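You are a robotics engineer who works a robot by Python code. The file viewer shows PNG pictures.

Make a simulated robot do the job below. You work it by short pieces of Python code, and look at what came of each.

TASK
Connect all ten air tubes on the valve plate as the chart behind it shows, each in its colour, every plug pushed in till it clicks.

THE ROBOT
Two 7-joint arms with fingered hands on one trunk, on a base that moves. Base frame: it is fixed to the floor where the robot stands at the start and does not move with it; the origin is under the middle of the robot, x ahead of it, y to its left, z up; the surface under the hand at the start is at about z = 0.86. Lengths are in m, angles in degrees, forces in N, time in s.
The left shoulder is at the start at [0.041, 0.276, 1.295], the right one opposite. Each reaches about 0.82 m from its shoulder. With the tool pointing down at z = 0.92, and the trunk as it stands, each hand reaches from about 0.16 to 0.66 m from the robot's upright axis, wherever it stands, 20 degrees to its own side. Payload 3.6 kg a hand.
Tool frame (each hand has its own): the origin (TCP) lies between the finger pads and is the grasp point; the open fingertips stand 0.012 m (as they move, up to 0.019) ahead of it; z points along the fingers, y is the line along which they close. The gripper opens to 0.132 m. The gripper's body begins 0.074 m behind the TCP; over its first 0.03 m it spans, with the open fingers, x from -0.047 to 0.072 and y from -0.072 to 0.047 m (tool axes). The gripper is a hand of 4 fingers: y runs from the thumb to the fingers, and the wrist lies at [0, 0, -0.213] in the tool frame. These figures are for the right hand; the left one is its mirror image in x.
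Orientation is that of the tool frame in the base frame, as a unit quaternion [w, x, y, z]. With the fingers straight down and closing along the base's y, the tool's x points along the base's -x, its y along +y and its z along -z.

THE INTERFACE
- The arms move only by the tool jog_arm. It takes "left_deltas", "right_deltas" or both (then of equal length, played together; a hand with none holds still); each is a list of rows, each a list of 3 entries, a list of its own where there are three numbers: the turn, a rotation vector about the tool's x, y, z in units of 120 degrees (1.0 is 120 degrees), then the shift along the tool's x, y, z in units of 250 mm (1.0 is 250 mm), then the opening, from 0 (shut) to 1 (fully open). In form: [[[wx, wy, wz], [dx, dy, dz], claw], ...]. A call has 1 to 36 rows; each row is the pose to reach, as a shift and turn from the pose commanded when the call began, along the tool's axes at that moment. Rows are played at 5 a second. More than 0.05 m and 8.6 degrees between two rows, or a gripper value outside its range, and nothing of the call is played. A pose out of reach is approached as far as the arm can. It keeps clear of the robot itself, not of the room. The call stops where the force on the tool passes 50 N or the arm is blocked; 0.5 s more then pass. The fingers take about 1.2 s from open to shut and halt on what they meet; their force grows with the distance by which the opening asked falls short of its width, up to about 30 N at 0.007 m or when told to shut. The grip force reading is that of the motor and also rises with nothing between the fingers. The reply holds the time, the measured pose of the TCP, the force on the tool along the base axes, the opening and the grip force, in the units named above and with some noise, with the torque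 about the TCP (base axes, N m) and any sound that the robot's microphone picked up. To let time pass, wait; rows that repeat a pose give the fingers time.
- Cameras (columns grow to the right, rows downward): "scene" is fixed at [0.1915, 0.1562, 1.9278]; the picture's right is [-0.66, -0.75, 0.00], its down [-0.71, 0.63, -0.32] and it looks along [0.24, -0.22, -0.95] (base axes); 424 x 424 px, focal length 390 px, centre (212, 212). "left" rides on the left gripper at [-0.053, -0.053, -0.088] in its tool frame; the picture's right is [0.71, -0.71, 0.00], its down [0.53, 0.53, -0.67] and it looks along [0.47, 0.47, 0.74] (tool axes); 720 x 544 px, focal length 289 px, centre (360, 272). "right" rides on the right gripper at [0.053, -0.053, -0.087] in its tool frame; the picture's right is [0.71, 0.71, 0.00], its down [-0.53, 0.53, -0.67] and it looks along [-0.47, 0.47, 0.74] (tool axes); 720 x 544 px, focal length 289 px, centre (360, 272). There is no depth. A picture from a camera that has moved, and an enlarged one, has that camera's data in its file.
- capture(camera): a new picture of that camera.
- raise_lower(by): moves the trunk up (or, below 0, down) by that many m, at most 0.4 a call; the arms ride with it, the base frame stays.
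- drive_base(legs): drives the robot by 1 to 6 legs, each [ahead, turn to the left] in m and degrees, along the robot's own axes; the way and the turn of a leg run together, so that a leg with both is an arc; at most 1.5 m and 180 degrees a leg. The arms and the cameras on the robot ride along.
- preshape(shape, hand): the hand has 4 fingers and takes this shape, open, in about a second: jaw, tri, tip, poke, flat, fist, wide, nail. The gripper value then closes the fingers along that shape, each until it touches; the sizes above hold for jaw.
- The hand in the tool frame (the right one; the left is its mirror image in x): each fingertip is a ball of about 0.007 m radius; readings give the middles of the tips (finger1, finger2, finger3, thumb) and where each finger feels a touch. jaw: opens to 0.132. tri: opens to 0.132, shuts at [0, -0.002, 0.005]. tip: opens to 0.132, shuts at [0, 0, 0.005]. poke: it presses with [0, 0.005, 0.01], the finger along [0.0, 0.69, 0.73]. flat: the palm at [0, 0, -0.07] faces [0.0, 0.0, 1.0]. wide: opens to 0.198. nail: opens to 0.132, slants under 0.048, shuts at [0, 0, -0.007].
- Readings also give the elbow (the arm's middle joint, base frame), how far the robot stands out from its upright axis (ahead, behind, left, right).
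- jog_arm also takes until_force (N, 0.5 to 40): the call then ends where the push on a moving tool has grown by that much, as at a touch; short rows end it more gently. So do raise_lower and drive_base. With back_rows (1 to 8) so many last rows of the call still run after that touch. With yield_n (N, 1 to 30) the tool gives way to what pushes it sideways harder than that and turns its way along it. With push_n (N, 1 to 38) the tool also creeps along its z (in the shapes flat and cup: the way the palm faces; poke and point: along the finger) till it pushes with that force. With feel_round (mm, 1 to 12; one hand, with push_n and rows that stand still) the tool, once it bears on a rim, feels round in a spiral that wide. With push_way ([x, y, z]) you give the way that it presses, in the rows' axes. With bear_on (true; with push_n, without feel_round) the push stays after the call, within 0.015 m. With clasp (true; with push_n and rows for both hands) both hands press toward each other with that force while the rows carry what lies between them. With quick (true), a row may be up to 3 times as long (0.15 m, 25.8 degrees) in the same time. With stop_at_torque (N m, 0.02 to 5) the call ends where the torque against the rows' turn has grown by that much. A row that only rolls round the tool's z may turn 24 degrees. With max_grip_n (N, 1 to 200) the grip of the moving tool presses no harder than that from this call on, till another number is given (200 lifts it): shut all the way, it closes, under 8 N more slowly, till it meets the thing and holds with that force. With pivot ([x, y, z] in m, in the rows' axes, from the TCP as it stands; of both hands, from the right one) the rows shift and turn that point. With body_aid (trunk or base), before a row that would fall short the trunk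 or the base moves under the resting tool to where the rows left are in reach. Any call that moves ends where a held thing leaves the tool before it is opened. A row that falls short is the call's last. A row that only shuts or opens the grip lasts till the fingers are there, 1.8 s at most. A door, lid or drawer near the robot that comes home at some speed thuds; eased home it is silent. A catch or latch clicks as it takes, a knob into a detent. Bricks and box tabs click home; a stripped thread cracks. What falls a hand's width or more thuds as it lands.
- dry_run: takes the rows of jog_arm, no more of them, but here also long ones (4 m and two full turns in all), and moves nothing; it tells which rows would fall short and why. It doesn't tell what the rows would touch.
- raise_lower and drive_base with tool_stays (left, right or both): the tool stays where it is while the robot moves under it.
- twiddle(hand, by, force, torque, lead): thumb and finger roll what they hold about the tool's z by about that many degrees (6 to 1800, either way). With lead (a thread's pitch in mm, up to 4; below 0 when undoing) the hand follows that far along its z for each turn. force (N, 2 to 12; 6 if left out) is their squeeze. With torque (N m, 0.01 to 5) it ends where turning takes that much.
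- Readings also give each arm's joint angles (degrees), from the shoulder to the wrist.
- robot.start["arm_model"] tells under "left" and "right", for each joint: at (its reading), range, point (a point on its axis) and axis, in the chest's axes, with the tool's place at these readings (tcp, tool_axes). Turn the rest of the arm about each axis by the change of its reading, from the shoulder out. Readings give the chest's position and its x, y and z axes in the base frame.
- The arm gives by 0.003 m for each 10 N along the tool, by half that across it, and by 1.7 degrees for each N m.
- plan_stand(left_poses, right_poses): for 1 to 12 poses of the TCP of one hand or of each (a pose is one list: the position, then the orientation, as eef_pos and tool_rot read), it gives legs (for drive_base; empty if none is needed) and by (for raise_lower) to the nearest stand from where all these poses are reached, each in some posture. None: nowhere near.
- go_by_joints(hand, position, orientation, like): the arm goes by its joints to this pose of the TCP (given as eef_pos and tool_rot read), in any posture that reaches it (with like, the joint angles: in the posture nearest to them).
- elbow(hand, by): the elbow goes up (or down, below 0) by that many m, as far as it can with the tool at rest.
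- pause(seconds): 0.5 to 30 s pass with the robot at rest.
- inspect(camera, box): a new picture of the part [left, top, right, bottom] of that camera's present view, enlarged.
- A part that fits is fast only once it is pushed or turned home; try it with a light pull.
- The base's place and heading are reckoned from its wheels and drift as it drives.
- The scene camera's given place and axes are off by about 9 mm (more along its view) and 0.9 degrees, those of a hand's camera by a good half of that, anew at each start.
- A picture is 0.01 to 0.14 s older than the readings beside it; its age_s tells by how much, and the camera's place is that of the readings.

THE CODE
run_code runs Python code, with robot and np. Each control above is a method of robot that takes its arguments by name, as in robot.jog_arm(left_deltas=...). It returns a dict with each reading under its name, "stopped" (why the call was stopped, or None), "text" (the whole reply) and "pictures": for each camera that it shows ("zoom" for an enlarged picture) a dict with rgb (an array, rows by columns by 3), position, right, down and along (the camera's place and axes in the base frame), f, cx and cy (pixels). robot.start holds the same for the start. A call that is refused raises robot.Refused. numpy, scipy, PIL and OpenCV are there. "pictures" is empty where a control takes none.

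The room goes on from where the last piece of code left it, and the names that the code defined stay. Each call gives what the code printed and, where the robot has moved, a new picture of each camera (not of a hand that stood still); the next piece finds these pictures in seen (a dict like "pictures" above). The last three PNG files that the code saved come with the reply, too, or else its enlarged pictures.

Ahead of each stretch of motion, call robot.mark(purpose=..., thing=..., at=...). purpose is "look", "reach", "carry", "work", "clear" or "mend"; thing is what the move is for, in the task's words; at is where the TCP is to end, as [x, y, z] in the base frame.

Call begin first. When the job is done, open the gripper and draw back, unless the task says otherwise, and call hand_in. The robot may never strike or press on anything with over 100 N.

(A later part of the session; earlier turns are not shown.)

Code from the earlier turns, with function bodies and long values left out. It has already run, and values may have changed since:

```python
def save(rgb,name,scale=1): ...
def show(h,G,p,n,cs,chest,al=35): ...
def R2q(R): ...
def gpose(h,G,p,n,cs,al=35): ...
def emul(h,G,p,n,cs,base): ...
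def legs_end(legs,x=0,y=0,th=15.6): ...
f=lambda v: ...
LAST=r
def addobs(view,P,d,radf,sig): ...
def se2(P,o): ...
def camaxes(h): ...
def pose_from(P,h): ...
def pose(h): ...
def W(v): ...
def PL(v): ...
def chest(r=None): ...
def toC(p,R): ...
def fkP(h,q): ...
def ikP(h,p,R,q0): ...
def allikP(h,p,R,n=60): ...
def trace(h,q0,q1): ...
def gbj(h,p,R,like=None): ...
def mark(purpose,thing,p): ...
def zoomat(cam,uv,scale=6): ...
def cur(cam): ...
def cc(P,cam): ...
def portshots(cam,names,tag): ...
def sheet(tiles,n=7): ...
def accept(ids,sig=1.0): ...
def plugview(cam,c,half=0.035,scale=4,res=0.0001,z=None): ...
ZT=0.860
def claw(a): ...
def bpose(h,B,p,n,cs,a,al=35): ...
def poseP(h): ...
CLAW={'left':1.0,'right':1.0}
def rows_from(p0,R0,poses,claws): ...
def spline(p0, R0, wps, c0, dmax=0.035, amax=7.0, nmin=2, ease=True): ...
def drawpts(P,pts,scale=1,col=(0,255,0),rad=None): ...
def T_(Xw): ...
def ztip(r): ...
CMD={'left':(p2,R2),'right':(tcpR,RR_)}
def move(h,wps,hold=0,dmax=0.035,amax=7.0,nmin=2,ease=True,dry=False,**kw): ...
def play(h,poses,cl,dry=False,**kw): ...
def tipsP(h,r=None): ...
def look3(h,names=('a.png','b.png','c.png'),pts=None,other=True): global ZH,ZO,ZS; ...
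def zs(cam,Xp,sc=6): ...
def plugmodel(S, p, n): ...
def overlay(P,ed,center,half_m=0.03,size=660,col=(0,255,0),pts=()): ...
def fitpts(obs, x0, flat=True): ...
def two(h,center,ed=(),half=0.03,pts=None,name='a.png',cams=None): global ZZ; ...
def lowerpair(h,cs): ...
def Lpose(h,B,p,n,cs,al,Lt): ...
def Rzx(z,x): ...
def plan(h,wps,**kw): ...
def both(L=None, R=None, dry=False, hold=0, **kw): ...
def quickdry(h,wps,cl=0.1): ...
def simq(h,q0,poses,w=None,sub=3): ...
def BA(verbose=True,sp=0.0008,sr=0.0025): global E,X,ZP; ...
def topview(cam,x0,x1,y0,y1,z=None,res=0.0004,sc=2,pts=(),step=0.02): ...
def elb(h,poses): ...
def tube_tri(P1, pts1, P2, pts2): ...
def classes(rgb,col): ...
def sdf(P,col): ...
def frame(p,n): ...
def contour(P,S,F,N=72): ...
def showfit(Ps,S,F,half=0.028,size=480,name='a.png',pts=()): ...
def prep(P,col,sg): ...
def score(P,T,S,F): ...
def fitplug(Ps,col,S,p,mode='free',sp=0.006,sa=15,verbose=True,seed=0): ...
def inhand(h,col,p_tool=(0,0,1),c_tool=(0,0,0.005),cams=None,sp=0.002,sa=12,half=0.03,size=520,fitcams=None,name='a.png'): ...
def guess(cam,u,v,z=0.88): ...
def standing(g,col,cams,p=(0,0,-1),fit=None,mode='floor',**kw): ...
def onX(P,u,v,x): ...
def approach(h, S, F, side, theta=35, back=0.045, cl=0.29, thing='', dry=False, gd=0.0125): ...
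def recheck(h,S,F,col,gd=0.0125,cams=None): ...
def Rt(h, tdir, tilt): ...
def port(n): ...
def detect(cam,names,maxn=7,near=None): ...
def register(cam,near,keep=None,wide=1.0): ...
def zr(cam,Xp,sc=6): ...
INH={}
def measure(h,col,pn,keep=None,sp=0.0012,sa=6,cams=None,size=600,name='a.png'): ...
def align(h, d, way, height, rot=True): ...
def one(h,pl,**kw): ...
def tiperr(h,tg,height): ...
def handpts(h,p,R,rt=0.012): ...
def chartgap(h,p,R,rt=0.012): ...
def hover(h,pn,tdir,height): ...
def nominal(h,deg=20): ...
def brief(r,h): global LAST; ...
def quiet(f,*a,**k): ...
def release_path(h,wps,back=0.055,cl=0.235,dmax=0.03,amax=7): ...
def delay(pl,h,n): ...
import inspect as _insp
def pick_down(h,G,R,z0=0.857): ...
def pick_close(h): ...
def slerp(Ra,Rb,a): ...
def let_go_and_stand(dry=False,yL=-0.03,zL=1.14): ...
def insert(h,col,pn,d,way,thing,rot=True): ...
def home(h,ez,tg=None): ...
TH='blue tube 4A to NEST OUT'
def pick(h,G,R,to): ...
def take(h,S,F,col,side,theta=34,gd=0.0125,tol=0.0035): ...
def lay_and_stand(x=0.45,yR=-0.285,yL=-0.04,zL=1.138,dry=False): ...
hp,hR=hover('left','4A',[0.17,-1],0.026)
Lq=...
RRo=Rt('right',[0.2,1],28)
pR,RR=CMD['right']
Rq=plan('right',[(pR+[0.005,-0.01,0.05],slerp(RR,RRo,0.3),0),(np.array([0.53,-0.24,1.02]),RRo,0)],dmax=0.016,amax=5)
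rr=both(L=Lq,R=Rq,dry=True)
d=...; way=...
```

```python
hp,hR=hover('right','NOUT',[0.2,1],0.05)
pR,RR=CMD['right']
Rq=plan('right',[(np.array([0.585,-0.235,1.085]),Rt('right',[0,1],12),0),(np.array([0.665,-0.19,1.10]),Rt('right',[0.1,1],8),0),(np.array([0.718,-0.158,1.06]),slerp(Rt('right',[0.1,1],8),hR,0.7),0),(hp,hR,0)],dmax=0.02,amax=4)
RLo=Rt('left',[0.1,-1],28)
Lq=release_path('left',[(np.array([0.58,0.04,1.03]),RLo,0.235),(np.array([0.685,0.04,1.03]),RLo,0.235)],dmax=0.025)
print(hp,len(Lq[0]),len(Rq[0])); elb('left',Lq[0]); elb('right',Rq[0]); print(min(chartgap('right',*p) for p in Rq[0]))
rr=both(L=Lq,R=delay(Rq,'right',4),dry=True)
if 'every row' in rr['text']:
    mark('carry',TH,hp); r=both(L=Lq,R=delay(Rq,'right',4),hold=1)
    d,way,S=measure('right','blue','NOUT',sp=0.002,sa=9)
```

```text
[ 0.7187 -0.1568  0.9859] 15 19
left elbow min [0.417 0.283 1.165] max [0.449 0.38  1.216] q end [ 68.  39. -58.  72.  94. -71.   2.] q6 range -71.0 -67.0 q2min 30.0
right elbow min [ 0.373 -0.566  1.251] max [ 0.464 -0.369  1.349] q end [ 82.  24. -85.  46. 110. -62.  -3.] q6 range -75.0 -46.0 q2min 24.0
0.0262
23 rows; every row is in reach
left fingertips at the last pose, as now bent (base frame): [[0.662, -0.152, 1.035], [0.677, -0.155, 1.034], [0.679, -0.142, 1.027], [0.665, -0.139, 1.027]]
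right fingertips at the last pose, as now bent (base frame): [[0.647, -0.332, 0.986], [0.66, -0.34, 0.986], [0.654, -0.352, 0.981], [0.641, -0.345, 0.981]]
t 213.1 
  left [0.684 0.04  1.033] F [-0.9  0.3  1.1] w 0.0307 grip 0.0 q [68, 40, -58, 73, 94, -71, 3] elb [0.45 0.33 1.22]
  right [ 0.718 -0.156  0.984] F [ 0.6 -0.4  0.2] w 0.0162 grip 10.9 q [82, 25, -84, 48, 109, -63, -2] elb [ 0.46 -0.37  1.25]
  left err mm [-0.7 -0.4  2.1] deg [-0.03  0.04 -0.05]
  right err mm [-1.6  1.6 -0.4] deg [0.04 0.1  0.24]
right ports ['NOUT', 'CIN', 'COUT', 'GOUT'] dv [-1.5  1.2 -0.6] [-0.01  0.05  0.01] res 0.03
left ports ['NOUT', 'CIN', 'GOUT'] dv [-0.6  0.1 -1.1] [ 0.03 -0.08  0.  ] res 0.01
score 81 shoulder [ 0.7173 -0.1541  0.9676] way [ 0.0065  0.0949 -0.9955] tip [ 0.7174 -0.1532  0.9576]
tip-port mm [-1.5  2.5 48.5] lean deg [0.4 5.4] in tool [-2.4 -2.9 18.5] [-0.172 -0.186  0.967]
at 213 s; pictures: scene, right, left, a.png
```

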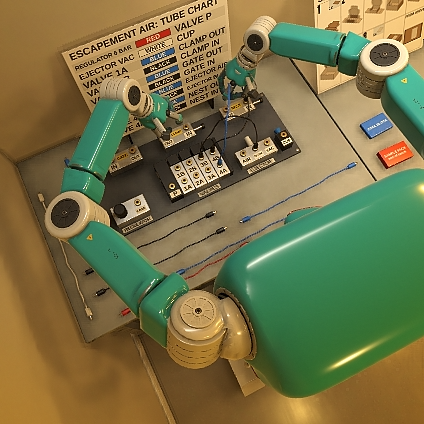

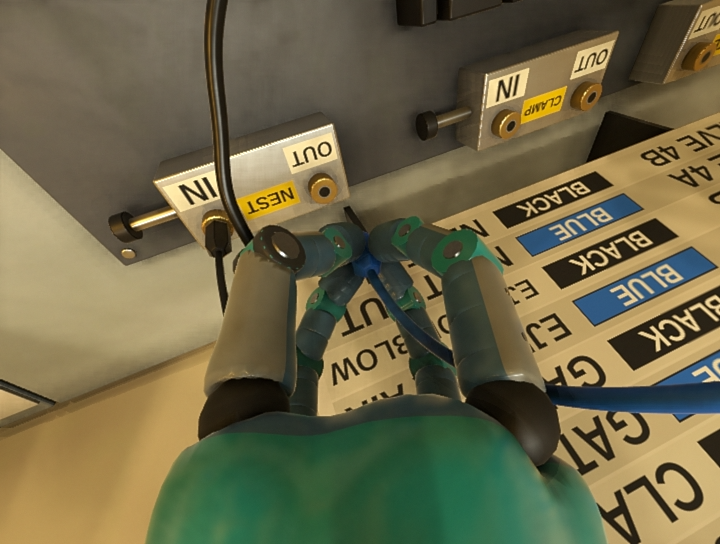

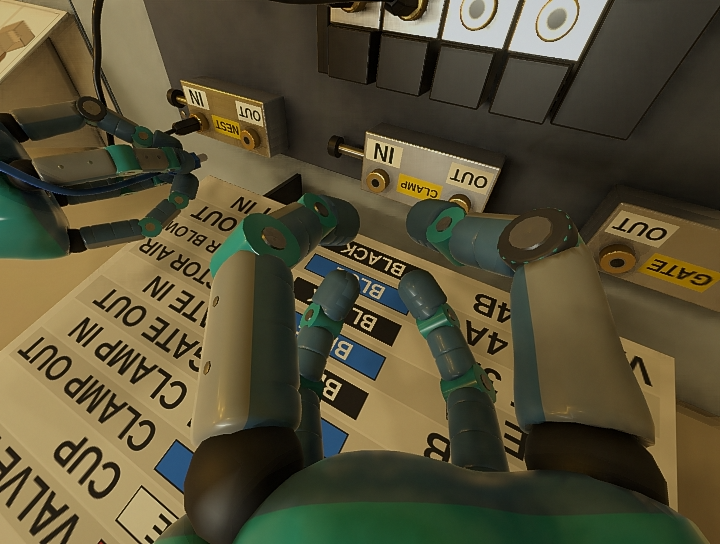

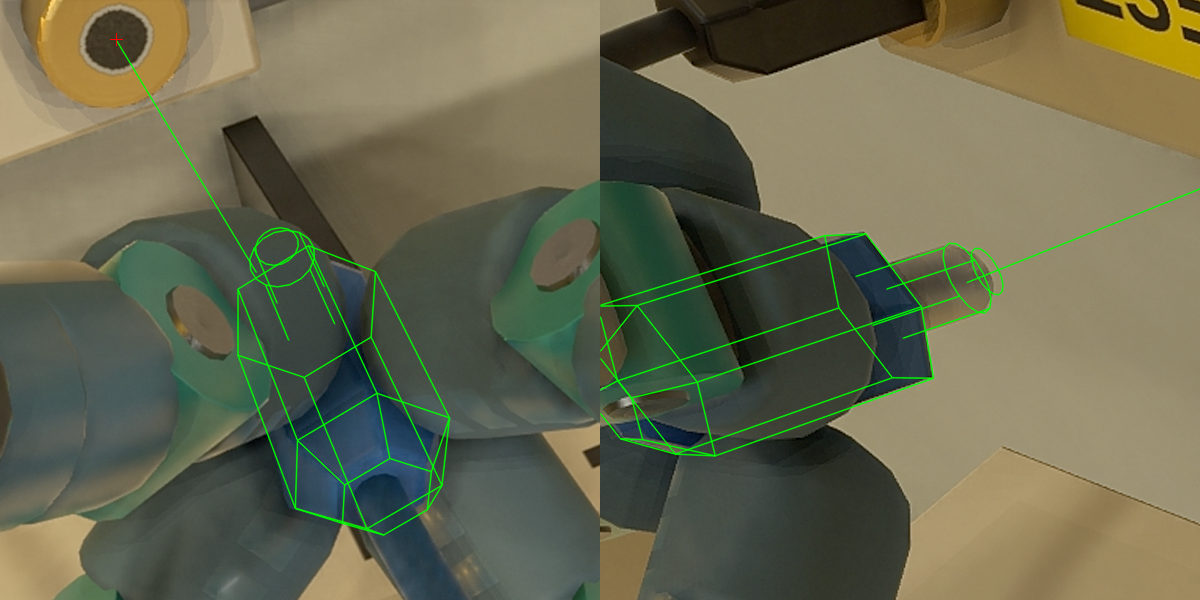

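```python
CMD['right']=poseP('right')
a=align('right',d,way,0.003); b=align('right',d,way,-0.011); c=align('right',d,way,-0.019)
txt=quickdry('right',[a,c]); print(txt,chartgap('right',*b),chartgap('right',*b,rt=0.023))
if 'every row' in txt and chartgap('right',*b)>0.006: ok=insert('right','blue','NOUT',d,way,TH)
```

```text
every row is in reach 0.0101 0.0079
t 215.1 
  right [ 0.722 -0.155  0.942] F [0.  0.6 0.3] w 0.0162 grip 11.4 q [80, 17, -86, 37, 106, -64, -4] elb [ 0.46 -0.34  1.22]
  right err mm [1.1 0.7 1.2] deg [ 0.06 -0.   -0.1 ]
tip-port mm [1.3 1.3 4.9] lean deg [-0.1  1.5] in tool [-2.6 -3.2 18. ] [-0.149 -0.175  0.973]
t 215.6 
  right [ 0.722 -0.156  0.94 ] F [-0.8 -0.2  0. ] w 0.0162 grip 11.0 q [80, 17, -86, 37, 105, -64, -4] elb [ 0.46 -0.34  1.22]
  right err mm [ 3.4 -0.4  2.2] deg [-0.04 -0.04 -0.04]
tip-port by arm mm [ 2.5 -0.9  3.8]
t 216.1 
  right [ 0.718 -0.156  0.939] F [-0.3  0.2 -1.3] w 0.0162 grip 11.0 q [80, 17, -86, 38, 105, -64, -3] elb [ 0.46 -0.34  1.22]
  right err mm [ 2.1 -0.2  0.2] deg [-0.11 -0.03 -0.13]
tip-port by arm mm [-0.2 -0.2  0.5]
t 217.0 
  right [ 0.718 -0.156  0.934] F [-0.3  1.6  4.1] w 0.0158 grip 12.7 q [80, 17, -86, 38, 105, -63, -4] elb [ 0.46 -0.34  1.22]
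  right err mm [2.6 0.6 3.3] deg [-0.01 -0.22  0.01]
tip-port by arm mm [ 0.5  0.7 -1.9]
t 218.5  heard: snap
  right [ 0.719 -0.156  0.926] F [ 0.2 -1.1 14.5] w 0.0159 grip 13.0 q [79, 15, -85, 35, 105, -63, -5] elb [ 0.46 -0.33  1.22]
  right err mm [3.1 0.7 6.9] deg [ 0.14 -0.42 -0.17]
tip-port by arm mm [  1.1   1.  -12.3]
SNAP
at 219 s; pictures: scene, right, b.png
```

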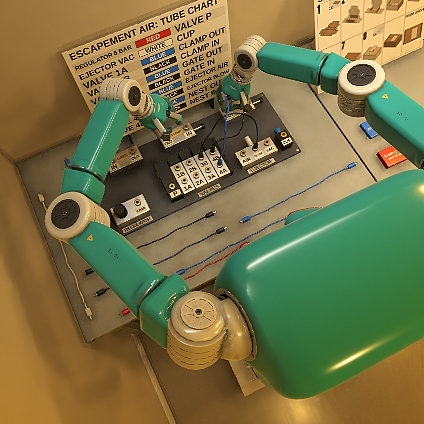

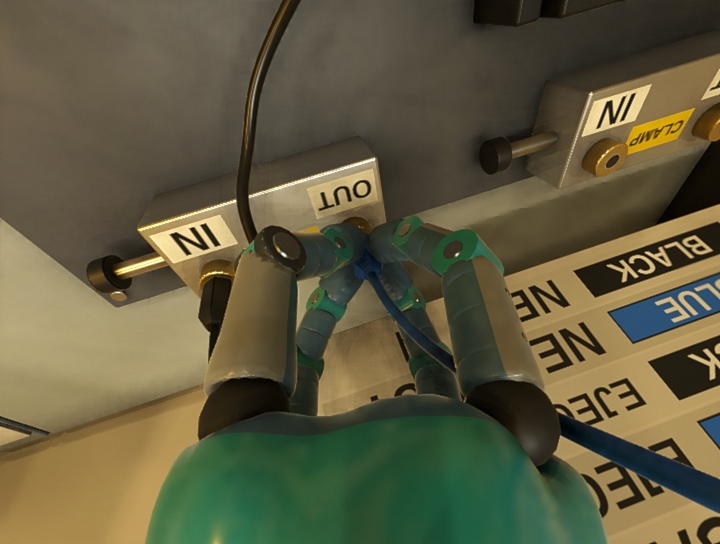

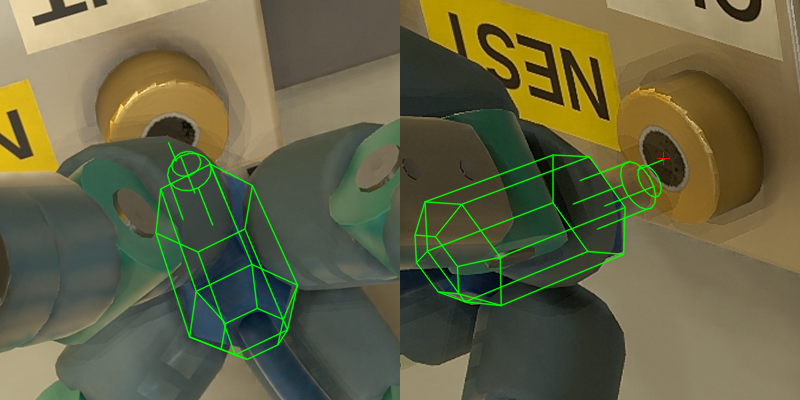

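```python
TH='blue tube 3A to AIR'
RvR=Rzx([0,0,-1],[0.12,1,0]); pl_,Rl=poseP('right')
Rq=release_path('right',[(pl_-0.15*Rl[:,2]+[-0.005,0,0],Rl,0.235),(np.array([0.64,-0.235,1.115]),slerp(Rl,RvR,0.3),0.3),(np.array([0.50,-0.25,1.07]),slerp(Rl,RvR,0.7),0.6),(np.array([0.38,-0.2,0.98]),RvR,0.9),(np.array([0.342,-0.179,0.935]),RvR,1.0)],dmax=0.034)
CMD['left']=poseP('left')
Lq=plan('left',[(np.array([0.60,0.065,1.06]),Rt('left',[0.05,-1],18),0.235)],dmax=0.015)
print(len(Rq[0]),min(chartgap('right',*p,rt=0.023) for p in Rq[0])); elb('right',Rq[0]); elb('left',Lq[0]); rr=both(R=Rq,dry=True)
```

```text
23 0.0076
right elbow min [ 0.398 -0.524  1.215] max [ 0.462 -0.326  1.368] q end [  82.   33. -103.  134.   65.  -70.  127.] q6 range -73.0 -63.0 q2min 14.0
left elbow min [0.432 0.328 1.22 ] max [0.448 0.368 1.247] q end [ 69.  50. -61.  97.  91. -78.  18.] q6 range -78.0 -71.0 q2min 40.0
23 rows; every row is in reach
right fingertips at the last pose, as now bent (base frame): [[0.287, -0.255, 0.932], [0.292, -0.268, 0.932], [0.279, -0.274, 0.932], [0.274, -0.26, 0.932]]
at 219 s; pictures: scene
```

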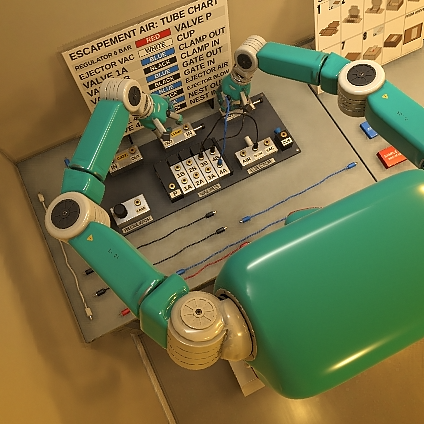

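```python
mark('reach',TH,[0.341,-0.18,0.86]); r=both(R=Rq)
def over_plug(h,g,col,way,R,box):
    r=robot.preshape(shape='nail',hand=h); brief(r,h); CLAW[h]=1
    g=np.array([g[0],g[1],ZT+0.006]); way=np.array(way,float); Ps=[zs(h,g,4)]
    S,F=fitplug(Ps,col,g+0.011*way,way,'flat',sp=0.004,sa=6); showfit(Ps,S,F); G=S-0.0115*F[:,0]; print(G)
    save(topview(h,*box,pts=[G,G+0.095*R[:,0],G-0.095*R[:,0]]),'b.png'); return G
if not r['stopped']: G=over_plug('right',(0.341,-0.18),'blue',[0,-1,0],RvR,(0.28,0.44,-0.30,-0.04))
```

```text
t 223.9 
  right [ 0.341 -0.179  0.934] F [0.5 0.1 0.2] w 0.1316 grip 0.1 q [87, 32, -106, 135, 66, -66, 130] elb [ 0.46 -0.41  1.28]
  right err mm [-0.3  1.3 -2.4] deg [ 0.43  0.06 -0.16]
t 224.8 
  right [ 0.341 -0.179  0.934] F [0.9 0.6 0.6] w 0.1321 grip 0.1 q [87, 32, -106, 135, 66, -66, 130] elb [ 0.46 -0.41  1.28]
score 87 shoulder [ 0.3389 -0.1895  0.866 ] way [-0.0581 -0.9983  0.    ] tip [ 0.3384 -0.1995  0.866 ]
[ 0.3396 -0.178   0.866 ]
at 225 s; pictures: scene, right, a.png, b.png
```

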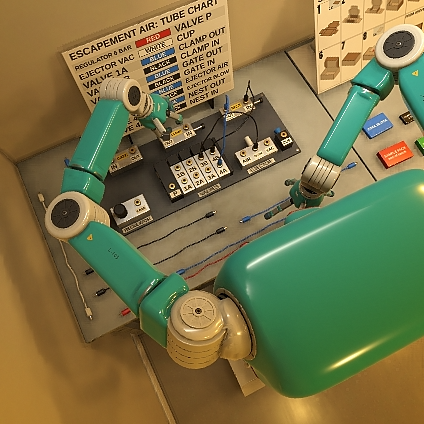

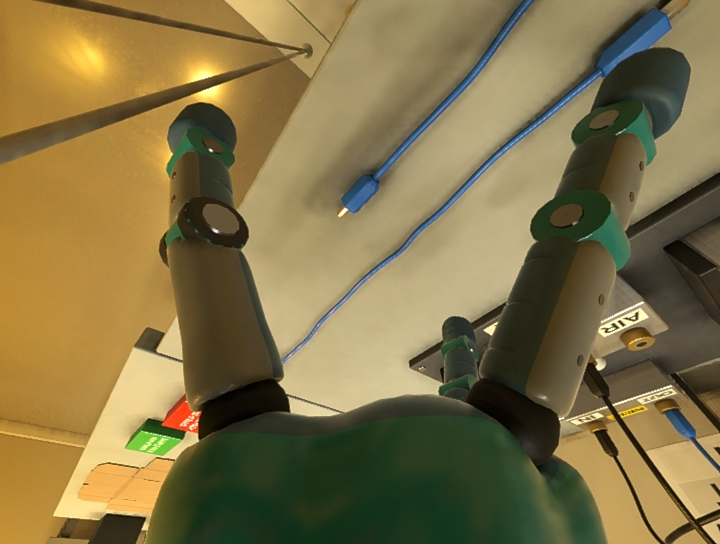

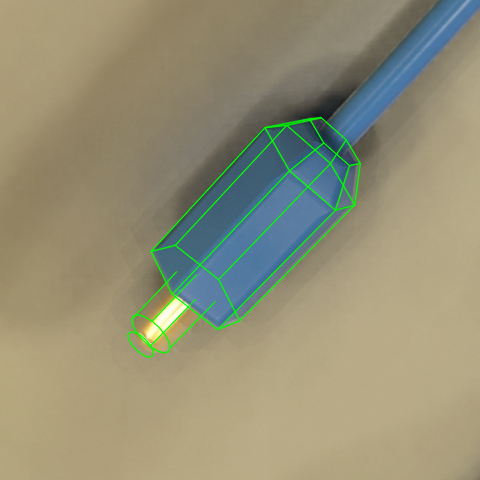

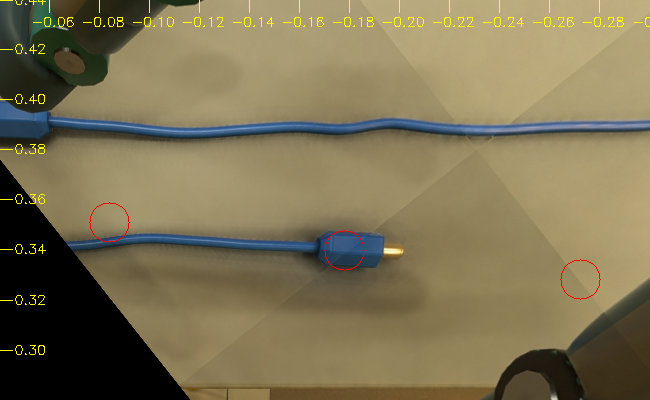

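```python
RvR=Rzx([0,0,-1],[0.175,1,0])
ok=pick('right',G,RvR,[0.44,-0.15,1.204]); print(ok)
```

```text
t 228.7 STOP: stopped in row 13 (right hand): the force on the tool changed by as much as was asked; the commanded pose now 
  right [ 0.342 -0.18   0.859] F [-0.5  0.5  1.1] w 0.0228 grip 0.0 q [78, 28, -112, 126, 56, -64, 132] elb [ 0.45 -0.4   1.22]
  err mm [ 2.  -0.6  2.9] deg [-0.24 -0.13 -0.04]
[[ 0.3581 -0.0861  0.8661]
 [ 0.3583 -0.1817  0.8676]
 [ 0.3257 -0.2702  0.8669]
 [ 0.3237 -0.1759  0.8669]]
t 229.8 
  right [ 0.342 -0.179  0.86 ] F [1.5 0.3 4.5] w 0.0125 grip 4.7 q [78, 28, -112, 126, 56, -64, 132] elb [ 0.45 -0.41  1.22]
  err mm [-0.1  0.4  0. ] deg [ 0.1  -0.05  0.03]
t 231.1 
  right [ 0.342 -0.178  0.891] F [-0.1 -0.4  0.3] w 0.0125 grip 5.1 q [81, 30, -109, 130, 60, -66, 132] elb [ 0.45 -0.41  1.24]
  err mm [ 1.6 -0.2 -1.2] deg [-0.19  0.02 -0.01]
True
at 231 s; pictures: scene, right
```

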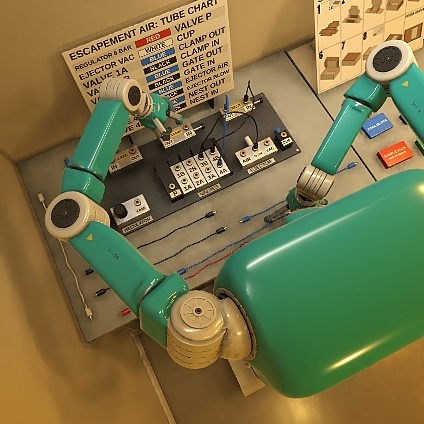

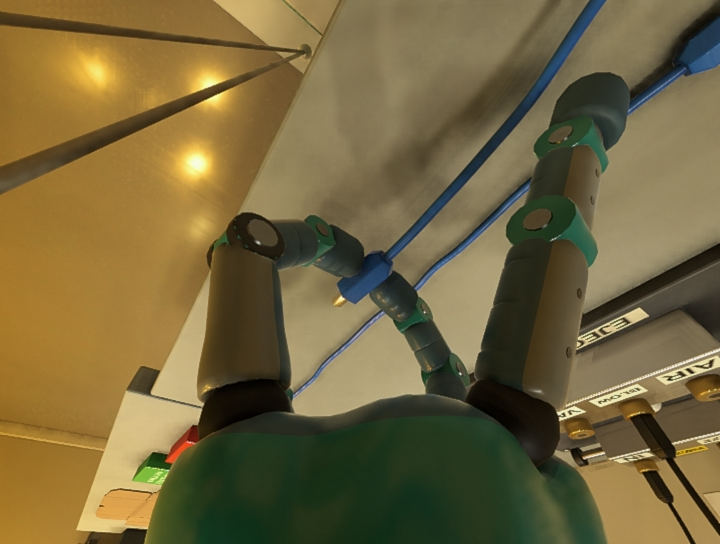

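```python
CMD['right']=poseP('right'); CMD['left']=poseP('left')
Rv2=Rzx([0,0,-1],[0.04,1,0])
Rq=plan('right',[(np.array([0.405,-0.17,1.0]),Rv2,0),(np.array([0.44,-0.16,1.12]),Rv2,0),(np.array([0.445,-0.16,1.203]),Rv2,0)],dmax=0.021,amax=5)
RLw=Rt('left',[0,-1],22)
Lq=plan('left',[(np.array([0.57,0.045,1.04]),RLw,0.29),(np.array([0.45,0.005,0.99]),RLw,0.29)],dmax=0.019,amax=5)
print(len(Rq[0]),len(Lq[0])); elb('left',Lq[0]); elb('right',Rq[0])
Lq=delay(Lq,'left',max(0,len(Rq[0])-len(Lq[0])))
rr=both(L=Lq,R=Rq,dry=True)
if 'every row' in rr['text']: r=both(L=Lq,R=Rq,hold=2)
```

```text
18 15
left elbow min [0.414 0.327 1.187] max [0.447 0.387 1.228] q end [ 58.  47. -68. 125.  71. -70.  43.] q6 range -73.0 -70.0 q2min 40.0
right elbow min [ 0.407 -0.445  1.248] max [ 0.457 -0.409  1.447] q end [113.  48. -82. 117. 117. -81.  90.] q6 range -81.0 -64.0 q2min 30.0
18 rows; every row is in reach
left fingertips at the last pose, as now bent (base frame): [[0.416, -0.126, 0.991], [0.445, -0.133, 0.991], [0.454, -0.106, 0.979], [0.424, -0.098, 0.979]]
right fingertips at the last pose, as now bent (base frame): [[0.41, -0.191, 1.205], [0.394, -0.277, 1.211], [0.356, -0.356, 1.205], [0.371, -0.27, 1.211]]
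t 235.1 
  left [0.449 0.006 0.988] F [-0.6 -0.3  0. ] w 0.0382 grip 0.1 q [58, 47, -67, 126, 71, -71, 44] elb [0.42 0.37 1.18]
  right [ 0.443 -0.161  1.204] F [-0.8  0.3 -0.2] w 0.0123 grip 5.0 q [114, 49, -81, 117, 118, -82, 90] elb [ 0.4  -0.44  1.45]
  left err mm [-1.8  0.8 -0.9] deg [-0.03 -0.09  0.11]
  right err mm [-1.4 -0.5  1.7] deg [-0.22  0.01  0.01]
at 235 s; pictures: scene, right, left
```

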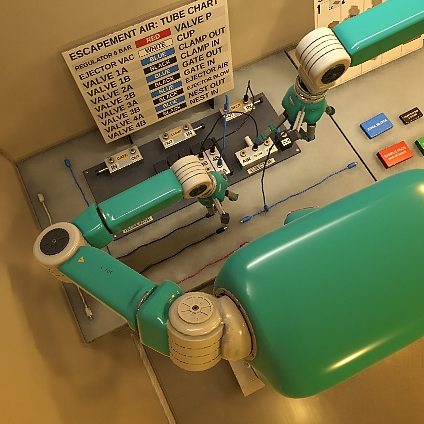

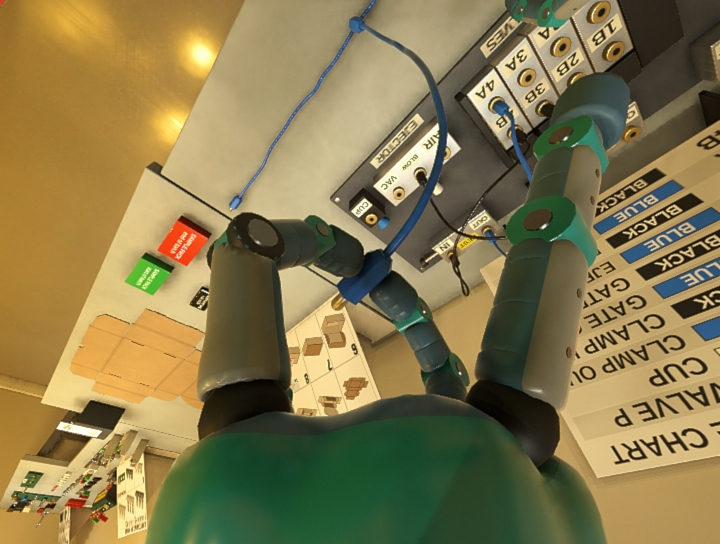

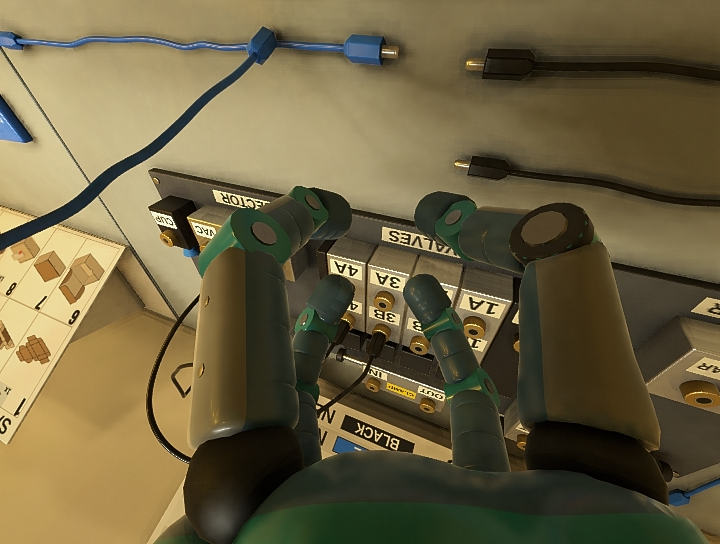

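```python
g=guess('left',262,46); print(g, guess('right',357,24))
S,F=standing(g,'blue',('left','right'),(-0.3,0,-1))
approach('left',S,F,[0.3,-1,0],theta=34,thing=TH,dry=True)
```

```text
[ 0.3902 -0.114   0.88  ] [ 0.3901 -0.1119  0.88  ]
score 129 shoulder [ 0.3873 -0.1123  0.8701] way [-0.2748 -0.2096 -0.9384] tip [ 0.3846 -0.1144  0.8608]
left elbow min [0.344 0.326 1.052] max [0.411 0.373 1.18 ] q end [ 35.  31. -71. 113.  53. -48.  57.] q6 range -69.0 -48.0 q2min 31.0
tool z [-0.047  -0.699  -0.7135]
14 rows; every row is in reach
left fingertips at the last pose, as now bent (base frame): [[0.336, -0.224, 0.9], [0.369, -0.223, 0.887], [0.362, -0.197, 0.864], [0.327, -0.197, 0.877]]
at 236 s; pictures: scene, a.png
```

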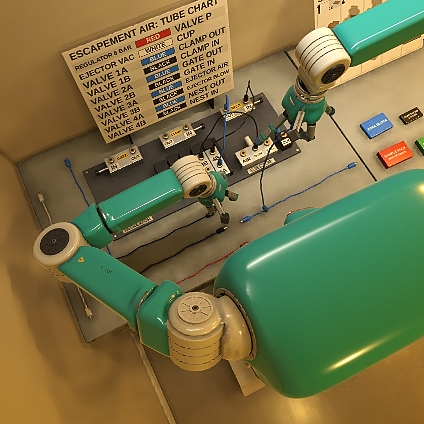

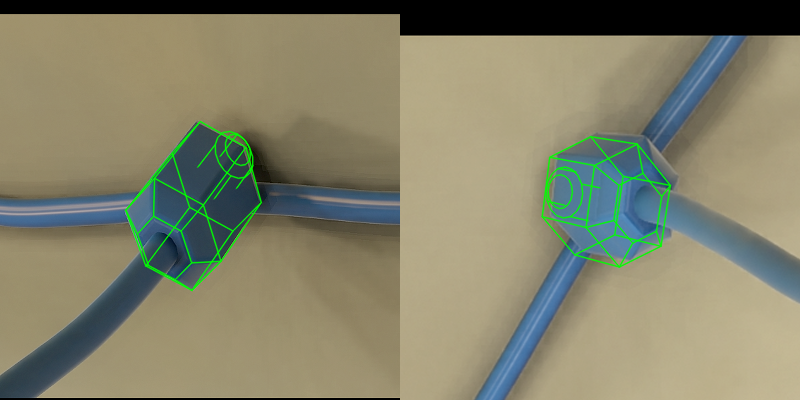

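```python
CMD['right']=poseP('right'); CMD['left']=poseP('left')
Rq=plan('right',[(np.array([0.415,-0.235,1.197]),Rv2,0)],dmax=0.012,amax=5)
Lq=plan('left',[(np.array([0.40,-0.05,0.985]),RLw,0.29)],dmax=0.012,amax=5)
rr=both(L=Lq,R=Rq,dry=True)
if 'every row' in rr['text']:
    mark('reach',TH,[0.387,-0.112,0.886]); r=both(L=Lq,R=Rq,hold=2)
    S,F=standing(np.array([0.387,-0.117,0.88]),'blue',('left','right'),(-0.1,0.1,-1))
    approach('left',S,F,[0.1,-1,0],theta=34,thing=TH,dry=True)
```

```text
9 rows; every row is in reach
left fingertips at the last pose, as now bent (base frame): [[0.351, -0.168, 0.988], [0.386, -0.177, 0.987], [0.395, -0.146, 0.973], [0.36, -0.136, 0.974]]
right fingertips at the last pose, as now bent (base frame): [[0.362, -0.255, 1.197], [0.347, -0.341, 1.202], [0.308, -0.42, 1.197], [0.324, -0.334, 1.203]]
t 238.4 
  left [ 0.402 -0.049  0.985] F [-0.1  0.4 -0.2] w 0.0382 grip 0.1 q [60, 36, -71, 129, 63, -76, 58] elb [0.43 0.32 1.16]
  right [ 0.415 -0.236  1.196] F [-0.5 -0.2 -0.8] w 0.0114 grip 4.9 q [110, 64, -80, 130, 118, -82, 88] elb [ 0.37 -0.52  1.44]
  left err mm [0.4 0.4 1.3] deg [-0.07 -0.06  0.2 ]
  right err mm [-0.5  1.4 -2.5] deg [-0.1   0.05  0.01]
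score 86 shoulder [ 0.3883 -0.1131  0.8701] way [-0.2939 -0.1894 -0.9369] tip [ 0.3854 -0.115   0.8608]
left elbow min [0.362 0.323 1.066] max [0.426 0.354 1.154] q end [ 39.  31. -72. 108.  68. -45.  40.] q6 range -73.0 -45.0 q2min 31.0
tool z [-0.1608 -0.7035 -0.6922]
11 rows; every row is in reach
left fingertips at the last pose, as now bent (base frame): [[0.333, -0.222, 0.899], [0.367, -0.228, 0.887], [0.364, -0.201, 0.862], [0.33, -0.194, 0.875]]
at 239 s; pictures: scene, right, left, a.png
```

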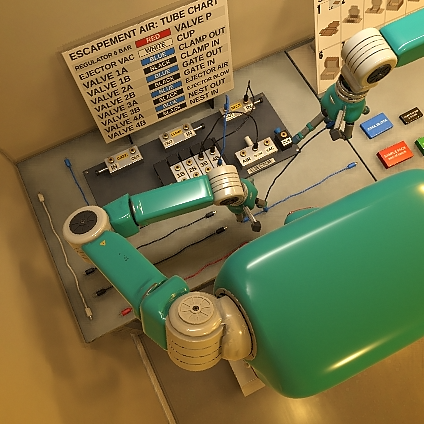

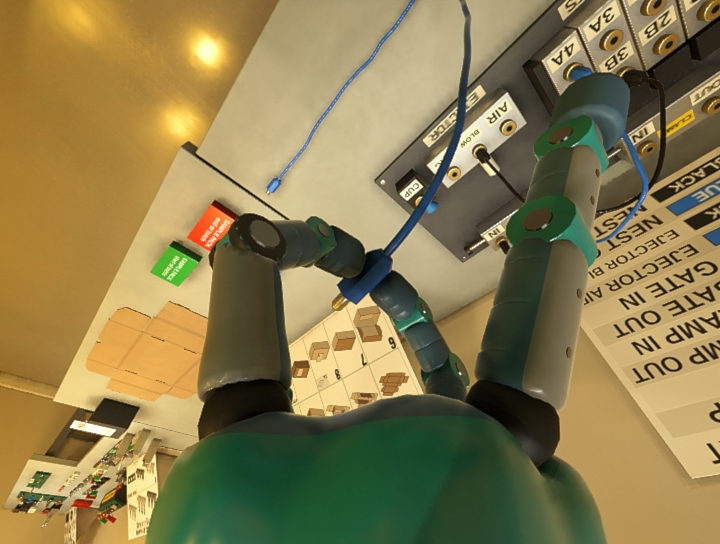

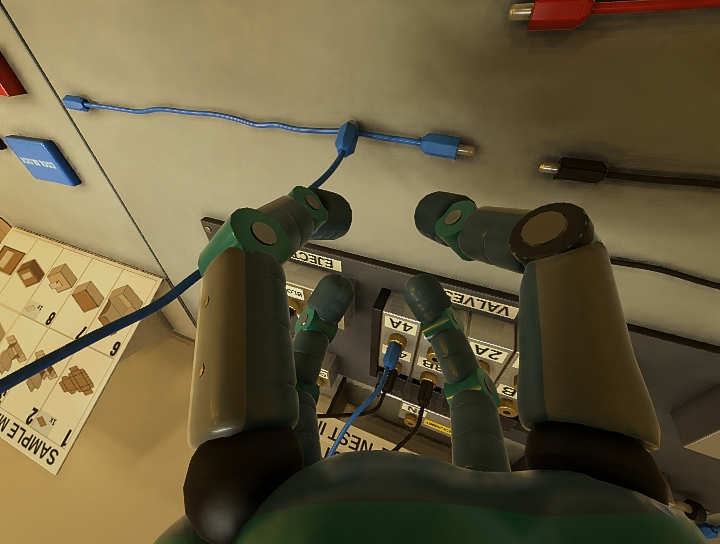

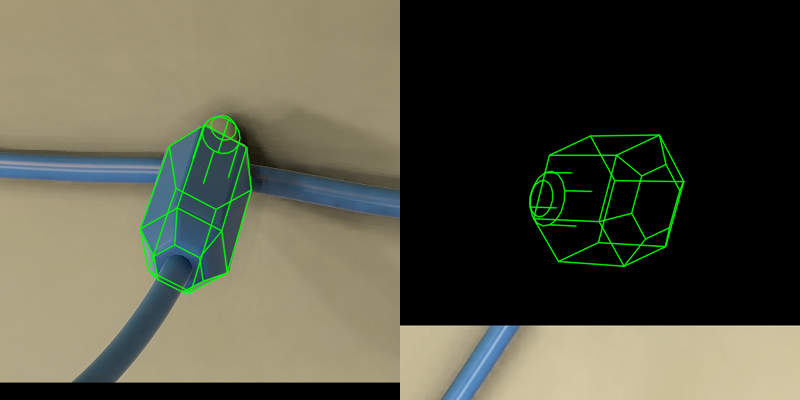

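```python
CMD['right']=poseP('right')
Rq=plan('right',[(np.array([0.42,-0.215,1.222]),Rv2,0)],dmax=0.006,amax=5)
rr=both(R=Rq,dry=True)
if 'every row' in rr['text']:
    mark('carry',TH,[0.42,-0.215,1.222]); r=both(R=Rq,hold=3)
    a=cur('left')['rgb']; b=cur('left')['rgb']; save(a,'a.png')
```

```text
8 rows; every row is in reach
right fingertips at the last pose, as now bent (base frame): [[0.372, -0.239, 1.225], [0.357, -0.325, 1.23], [0.319, -0.404, 1.224], [0.335, -0.318, 1.231]]
t 240.8 
  right [ 0.418 -0.216  1.223] F [-0.6 -0.5 -0.2] w 0.0112 grip 5.0 q [114, 61, -79, 126, 122, -84, 87] elb [ 0.37 -0.5   1.45]
  right err mm [-0.2 -0.1 -0.6] deg [ 0.32 -0.1  -0.09]
at 241 s; pictures: scene, right, a.png
```

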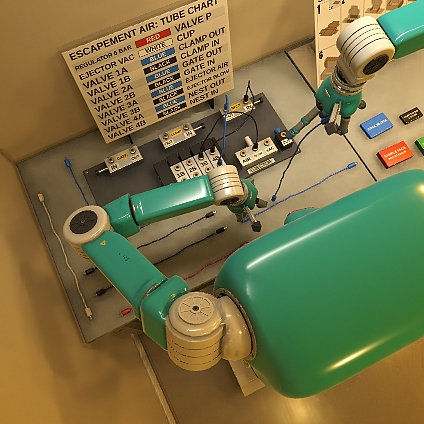

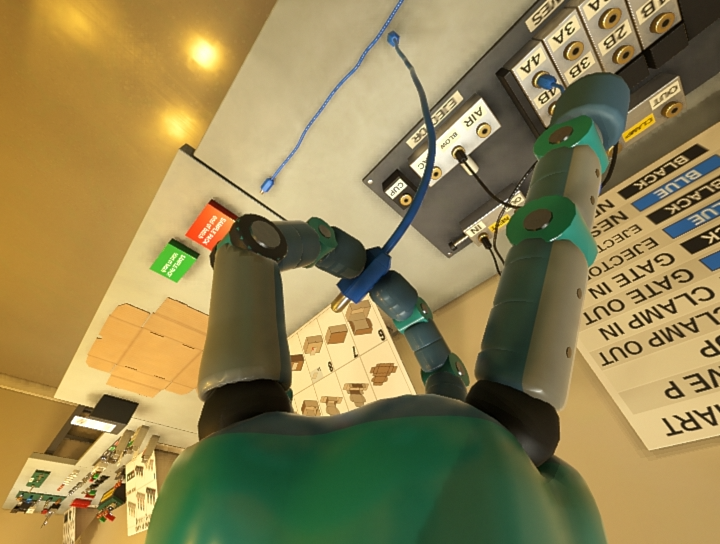

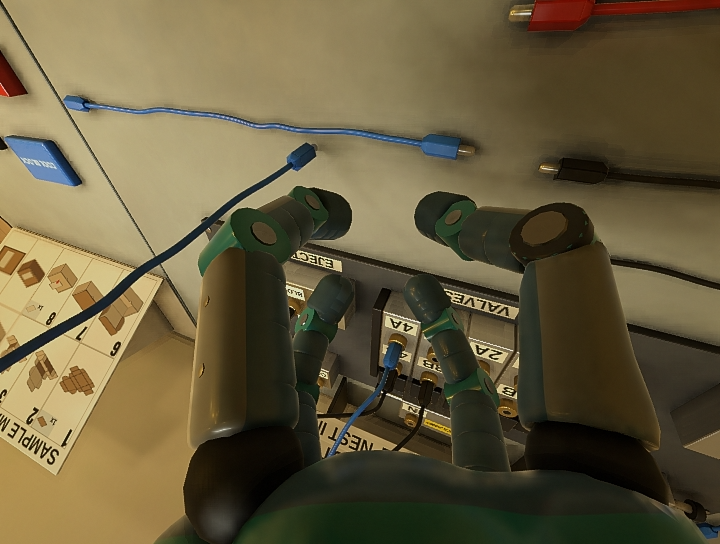

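```python
def tri2(obs):
    A=np.zeros((3,3)); b=np.zeros(3)
    for cam,u,v in obs:
        P=cc(cur(cam),cam); d=P['along']+P['right']*(u-P['cx'])/P['f']+P['down']*(v-P['cy'])/P['f']; d/=np.linalg.norm(d); M=np.eye(3)-np.outer(d,d); A+=M; b+=M@P['position']
    return PL(np.linalg.solve(A,b))
g=tri2([('left',302,156),('right',393,39)]); print(g)
S,F=standing(g,'blue',('left','right'),(0,0,-1),mode='free')
S,F=standing(S-0.012*F[:,0],'blue',('left','right'),F[:,0],mode='free',sp=0.004,sa=10)
```

```text
[ 0.4059 -0.1453  0.8856]
score 137 shoulder [ 0.4143 -0.1546  0.8779] way [ 0.005  -0.0298 -0.9995] tip [ 0.4143 -0.1549  0.8679]
score 142 shoulder [ 0.4142 -0.1545  0.878 ] way [ 0.0086 -0.0349 -0.9994] tip [ 0.4143 -0.1548  0.868 ]
at 243 s; pictures: a.png
```

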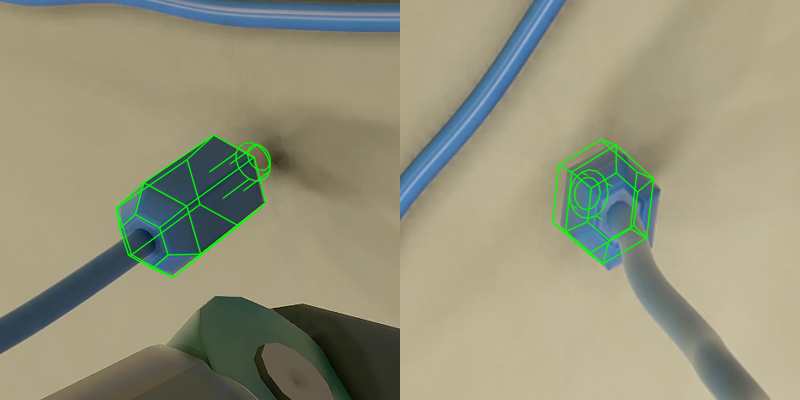

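```python
def recheck(h,S,F,col,gd=0.0125,cams=None,mode=None):
    mode=mode or ('floor' if S[2]<0.8725 else 'free')
    Gc=S-gd*F[:,0]; Ps=[zs(c,Gc,3 if c==h else 6) for c in (cams or (h,))]
    S,F=fitplug(Ps,col,S,F[:,0],mode,sp=0.003 if mode=='floor' else 0.002,sa=8); showfit(Ps,S,F,0.04,480,pts=tipsP(h))
    p,R=poseP(h); print('grasp point in tool',((S-gd*F[:,0]-p)@R*1000).round(1),'angle',np.degrees(np.arccos(F[:,0]@R[:,2])).round(1)); return S,F
ok=take('left',S,F,'blue',[0,-1,0],theta=33); print(ok)
```

```text
left elbow min [0.402 0.26  1.086] max [0.431 0.314 1.158] q end [ 49.  21. -77. 106.  49. -55.  48.] q6 range -74.0 -55.0 q2min 21.0
tool z [ 0.007  -0.5736 -0.8191]
12 rows; every row is in reach
left fingertips at the last pose, as now bent (base frame): [[0.337, -0.268, 0.9], [0.372, -0.278, 0.899], [0.381, -0.25, 0.878], [0.345, -0.239, 0.879]]
t 245.5 
  left [ 0.415 -0.149  0.891] F [0.6 0.8 0.3] w 0.0389 grip 0.1 q [50, 22, -77, 107, 49, -56, 48] elb [0.41 0.26 1.08]
  left err mm [ 1.1  0.8 -3.3] deg [ 0.38  0.03 -0.32]
[[-0.0256, 0.0002, 0.0047], [0.0004, 0.0244, 0.0057], [0.0259, 0.0001, 0.0064], [-0.0012, -0.0262, 0.0052]]
score 100 shoulder [ 0.4153 -0.1564  0.8753] way [ 0.0859 -0.0801 -0.9931] tip [ 0.4162 -0.1572  0.8654]
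grasp point in tool [-2.2  0.8  5.8] angle 30.4
t 247.5 
  left [ 0.415 -0.149  0.892] F [-0.5  0.9 -0.1] w 0.0168 grip 12.5 q [50, 22, -77, 107, 49, -56, 48] elb [0.41 0.26 1.08]
  left err mm [ 1.2  0.9 -2.9] deg [ 0.35  0.01 -0.3 ]
[[-0.0116, 0.0, 0.0034], [-0.0001, 0.0108, 0.0031], [0.0093, 0.0, 0.0032], [0.0001, -0.0113, 0.0025]]
True
at 248 s; pictures: scene, left, a.png
```

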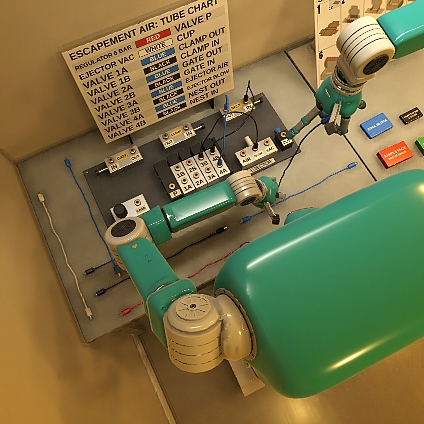

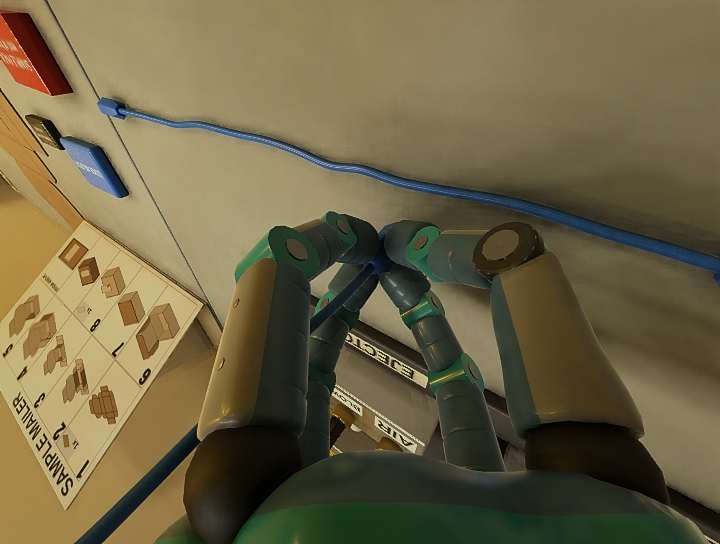

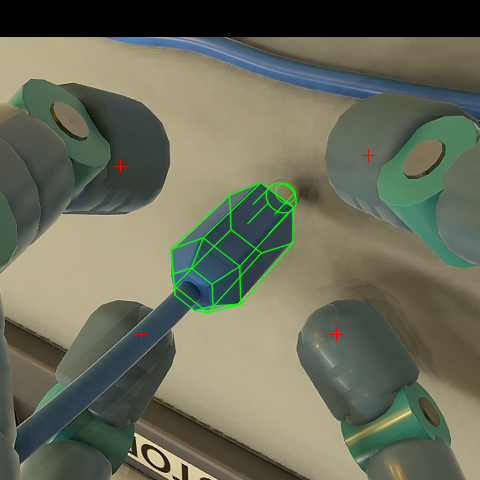

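```python
_src_las=_insp.getsource(lay_and_stand).replace('0.867','0.870'); exec(_src_las)
lay_and_stand(x=0.45,yR=-0.285,yL=-0.045,zL=1.142)
g=None
```

```text
left elbow min [0.405 0.257 1.089] max [0.435 0.324 1.165] q end [ 59.  37. -71. 119.  66. -71.  47.] q6 range -71.0 -55.0 q2min 21.0
20 rows; every row is in reach
left fingertips at the last pose, as now bent (base frame): [[0.411, -0.17, 0.971], [0.426, -0.173, 0.971], [0.429, -0.161, 0.966], [0.415, -0.156, 0.965]]
right fingertips at the last pose, as now bent (base frame): [[0.383, -0.314, 0.874], [0.367, -0.401, 0.878], [0.329, -0.48, 0.873], [0.345, -0.394, 0.879]]
t 252.0 
  left [ 0.45  -0.044  0.969] F [ 0.4  0.2 -0.4] w 0.0151 grip 13.2 q [60, 37, -70, 120, 67, -72, 47] elb [0.43 0.32 1.16]
  right [ 0.452 -0.286  0.873] F [-0.2 -0.1 -0.4] w 0.0103 grip 5.1 q [74, 52, -105, 118, 67, -58, 88] elb [ 0.41 -0.52  1.25]
  left err mm [-0.1 -0.6 -0.4] deg [-0.13 -0.01  0.18]
  right err mm [ 2.4 -2.6  2.6] deg [ 0.03 -0.06  0.06]
t 256.1 
  left [ 0.451 -0.043  1.143] F [0.  0.6 0.6] w 0.0153 grip 12.8 q [90, 30, -62, 112, 97, -99, 56] elb [0.48 0.24 1.31]
  right [ 0.447 -0.274  0.988] F [-0.3 -0.1 -1. ] w 0.132 grip 0.1 q [83, 73, -101, 130, 89, -42, 22] elb [ 0.34 -0.59  1.32]
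  left err mm [-0.7  0.   1.6] deg [-0.18  0.06 -0.19]
  right err mm [-3.1  0.3 -0.9] deg [-0.08 -0.1  -0.07]
t 257.1 
  right [ 0.447 -0.274  0.988] F [-0.8 -0.1  0.1] w 0.132 grip 0.0 q [83, 73, -101, 130, 89, -42, 23] elb [ 0.34 -0.59  1.32]
at 257 s; pictures: scene, right, left
```

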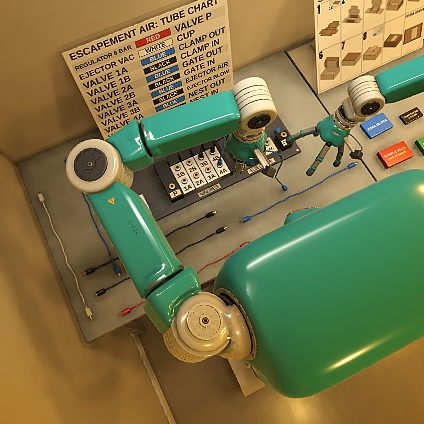

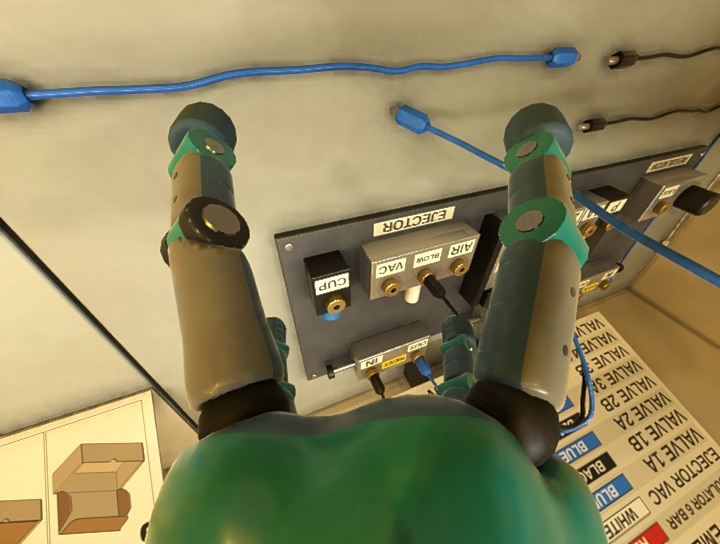

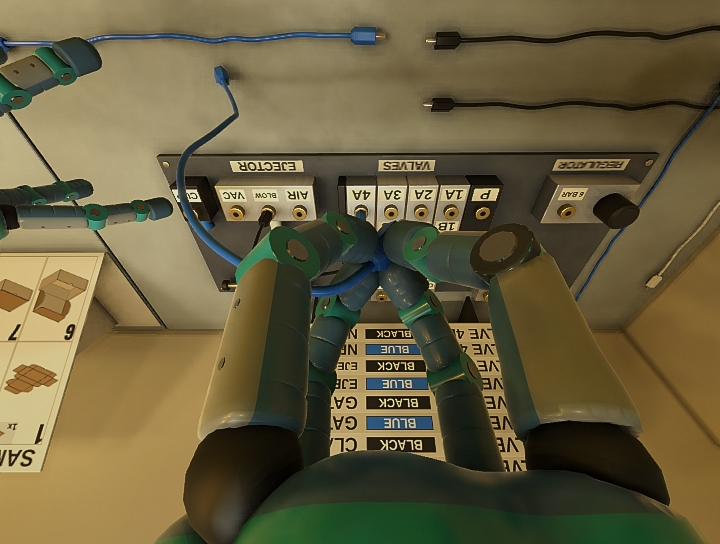

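```python
g=guess('right',412,118); print(g, guess('left',222,76))
S,F=standing(g,'blue',('right','left'),(-0.25,-0.4,-1))
p,R=poseP('left'); St,Ft=nominal('left',20)
Ps=[zs('left',p+R@St*0.5,4)]
S2,F2=fitplug(Ps,'blue',p+R@St,R@Ft[:,0],'free',sp=0.002,sa=8); showfit(Ps,S2,F2,0.025,500,name='b.png'); print((S2-p)@R*1000,F2[:,0]@R, LAST['left_fingertips'],LAST['left_touch'])
```

```text
[ 0.4205 -0.1936  0.88  ] [ 0.4217 -0.1933  0.88  ]
score 152 shoulder [ 0.4206 -0.1963  0.87  ] way [-0.1716 -0.3795 -0.9091] tip [ 0.4189 -0.2001  0.8609]
score 31 shoulder [ 0.4501 -0.0407  1.1284] way [-0.0176  0.3271 -0.9448] tip [ 0.4499 -0.0375  1.1189]
[ 3.6821 -2.7059 14.9236] [ 0.2211 -0.2461  0.9437] [[-0.0115, -0.0004, 0.0029], [-0.0001, 0.0108, 0.0031], [0.0093, 0.0, 0.0032], [-0.0005, -0.0112, 0.0025]] [[-0.0084, 0.0001, 0.0039], [-0.0012, 0.0058, 0.0044], [0.0046, -0.0012, 0.0056], [0.0001, -0.0071, 0.0056]]
at 258 s; pictures: a.png, b.png
```

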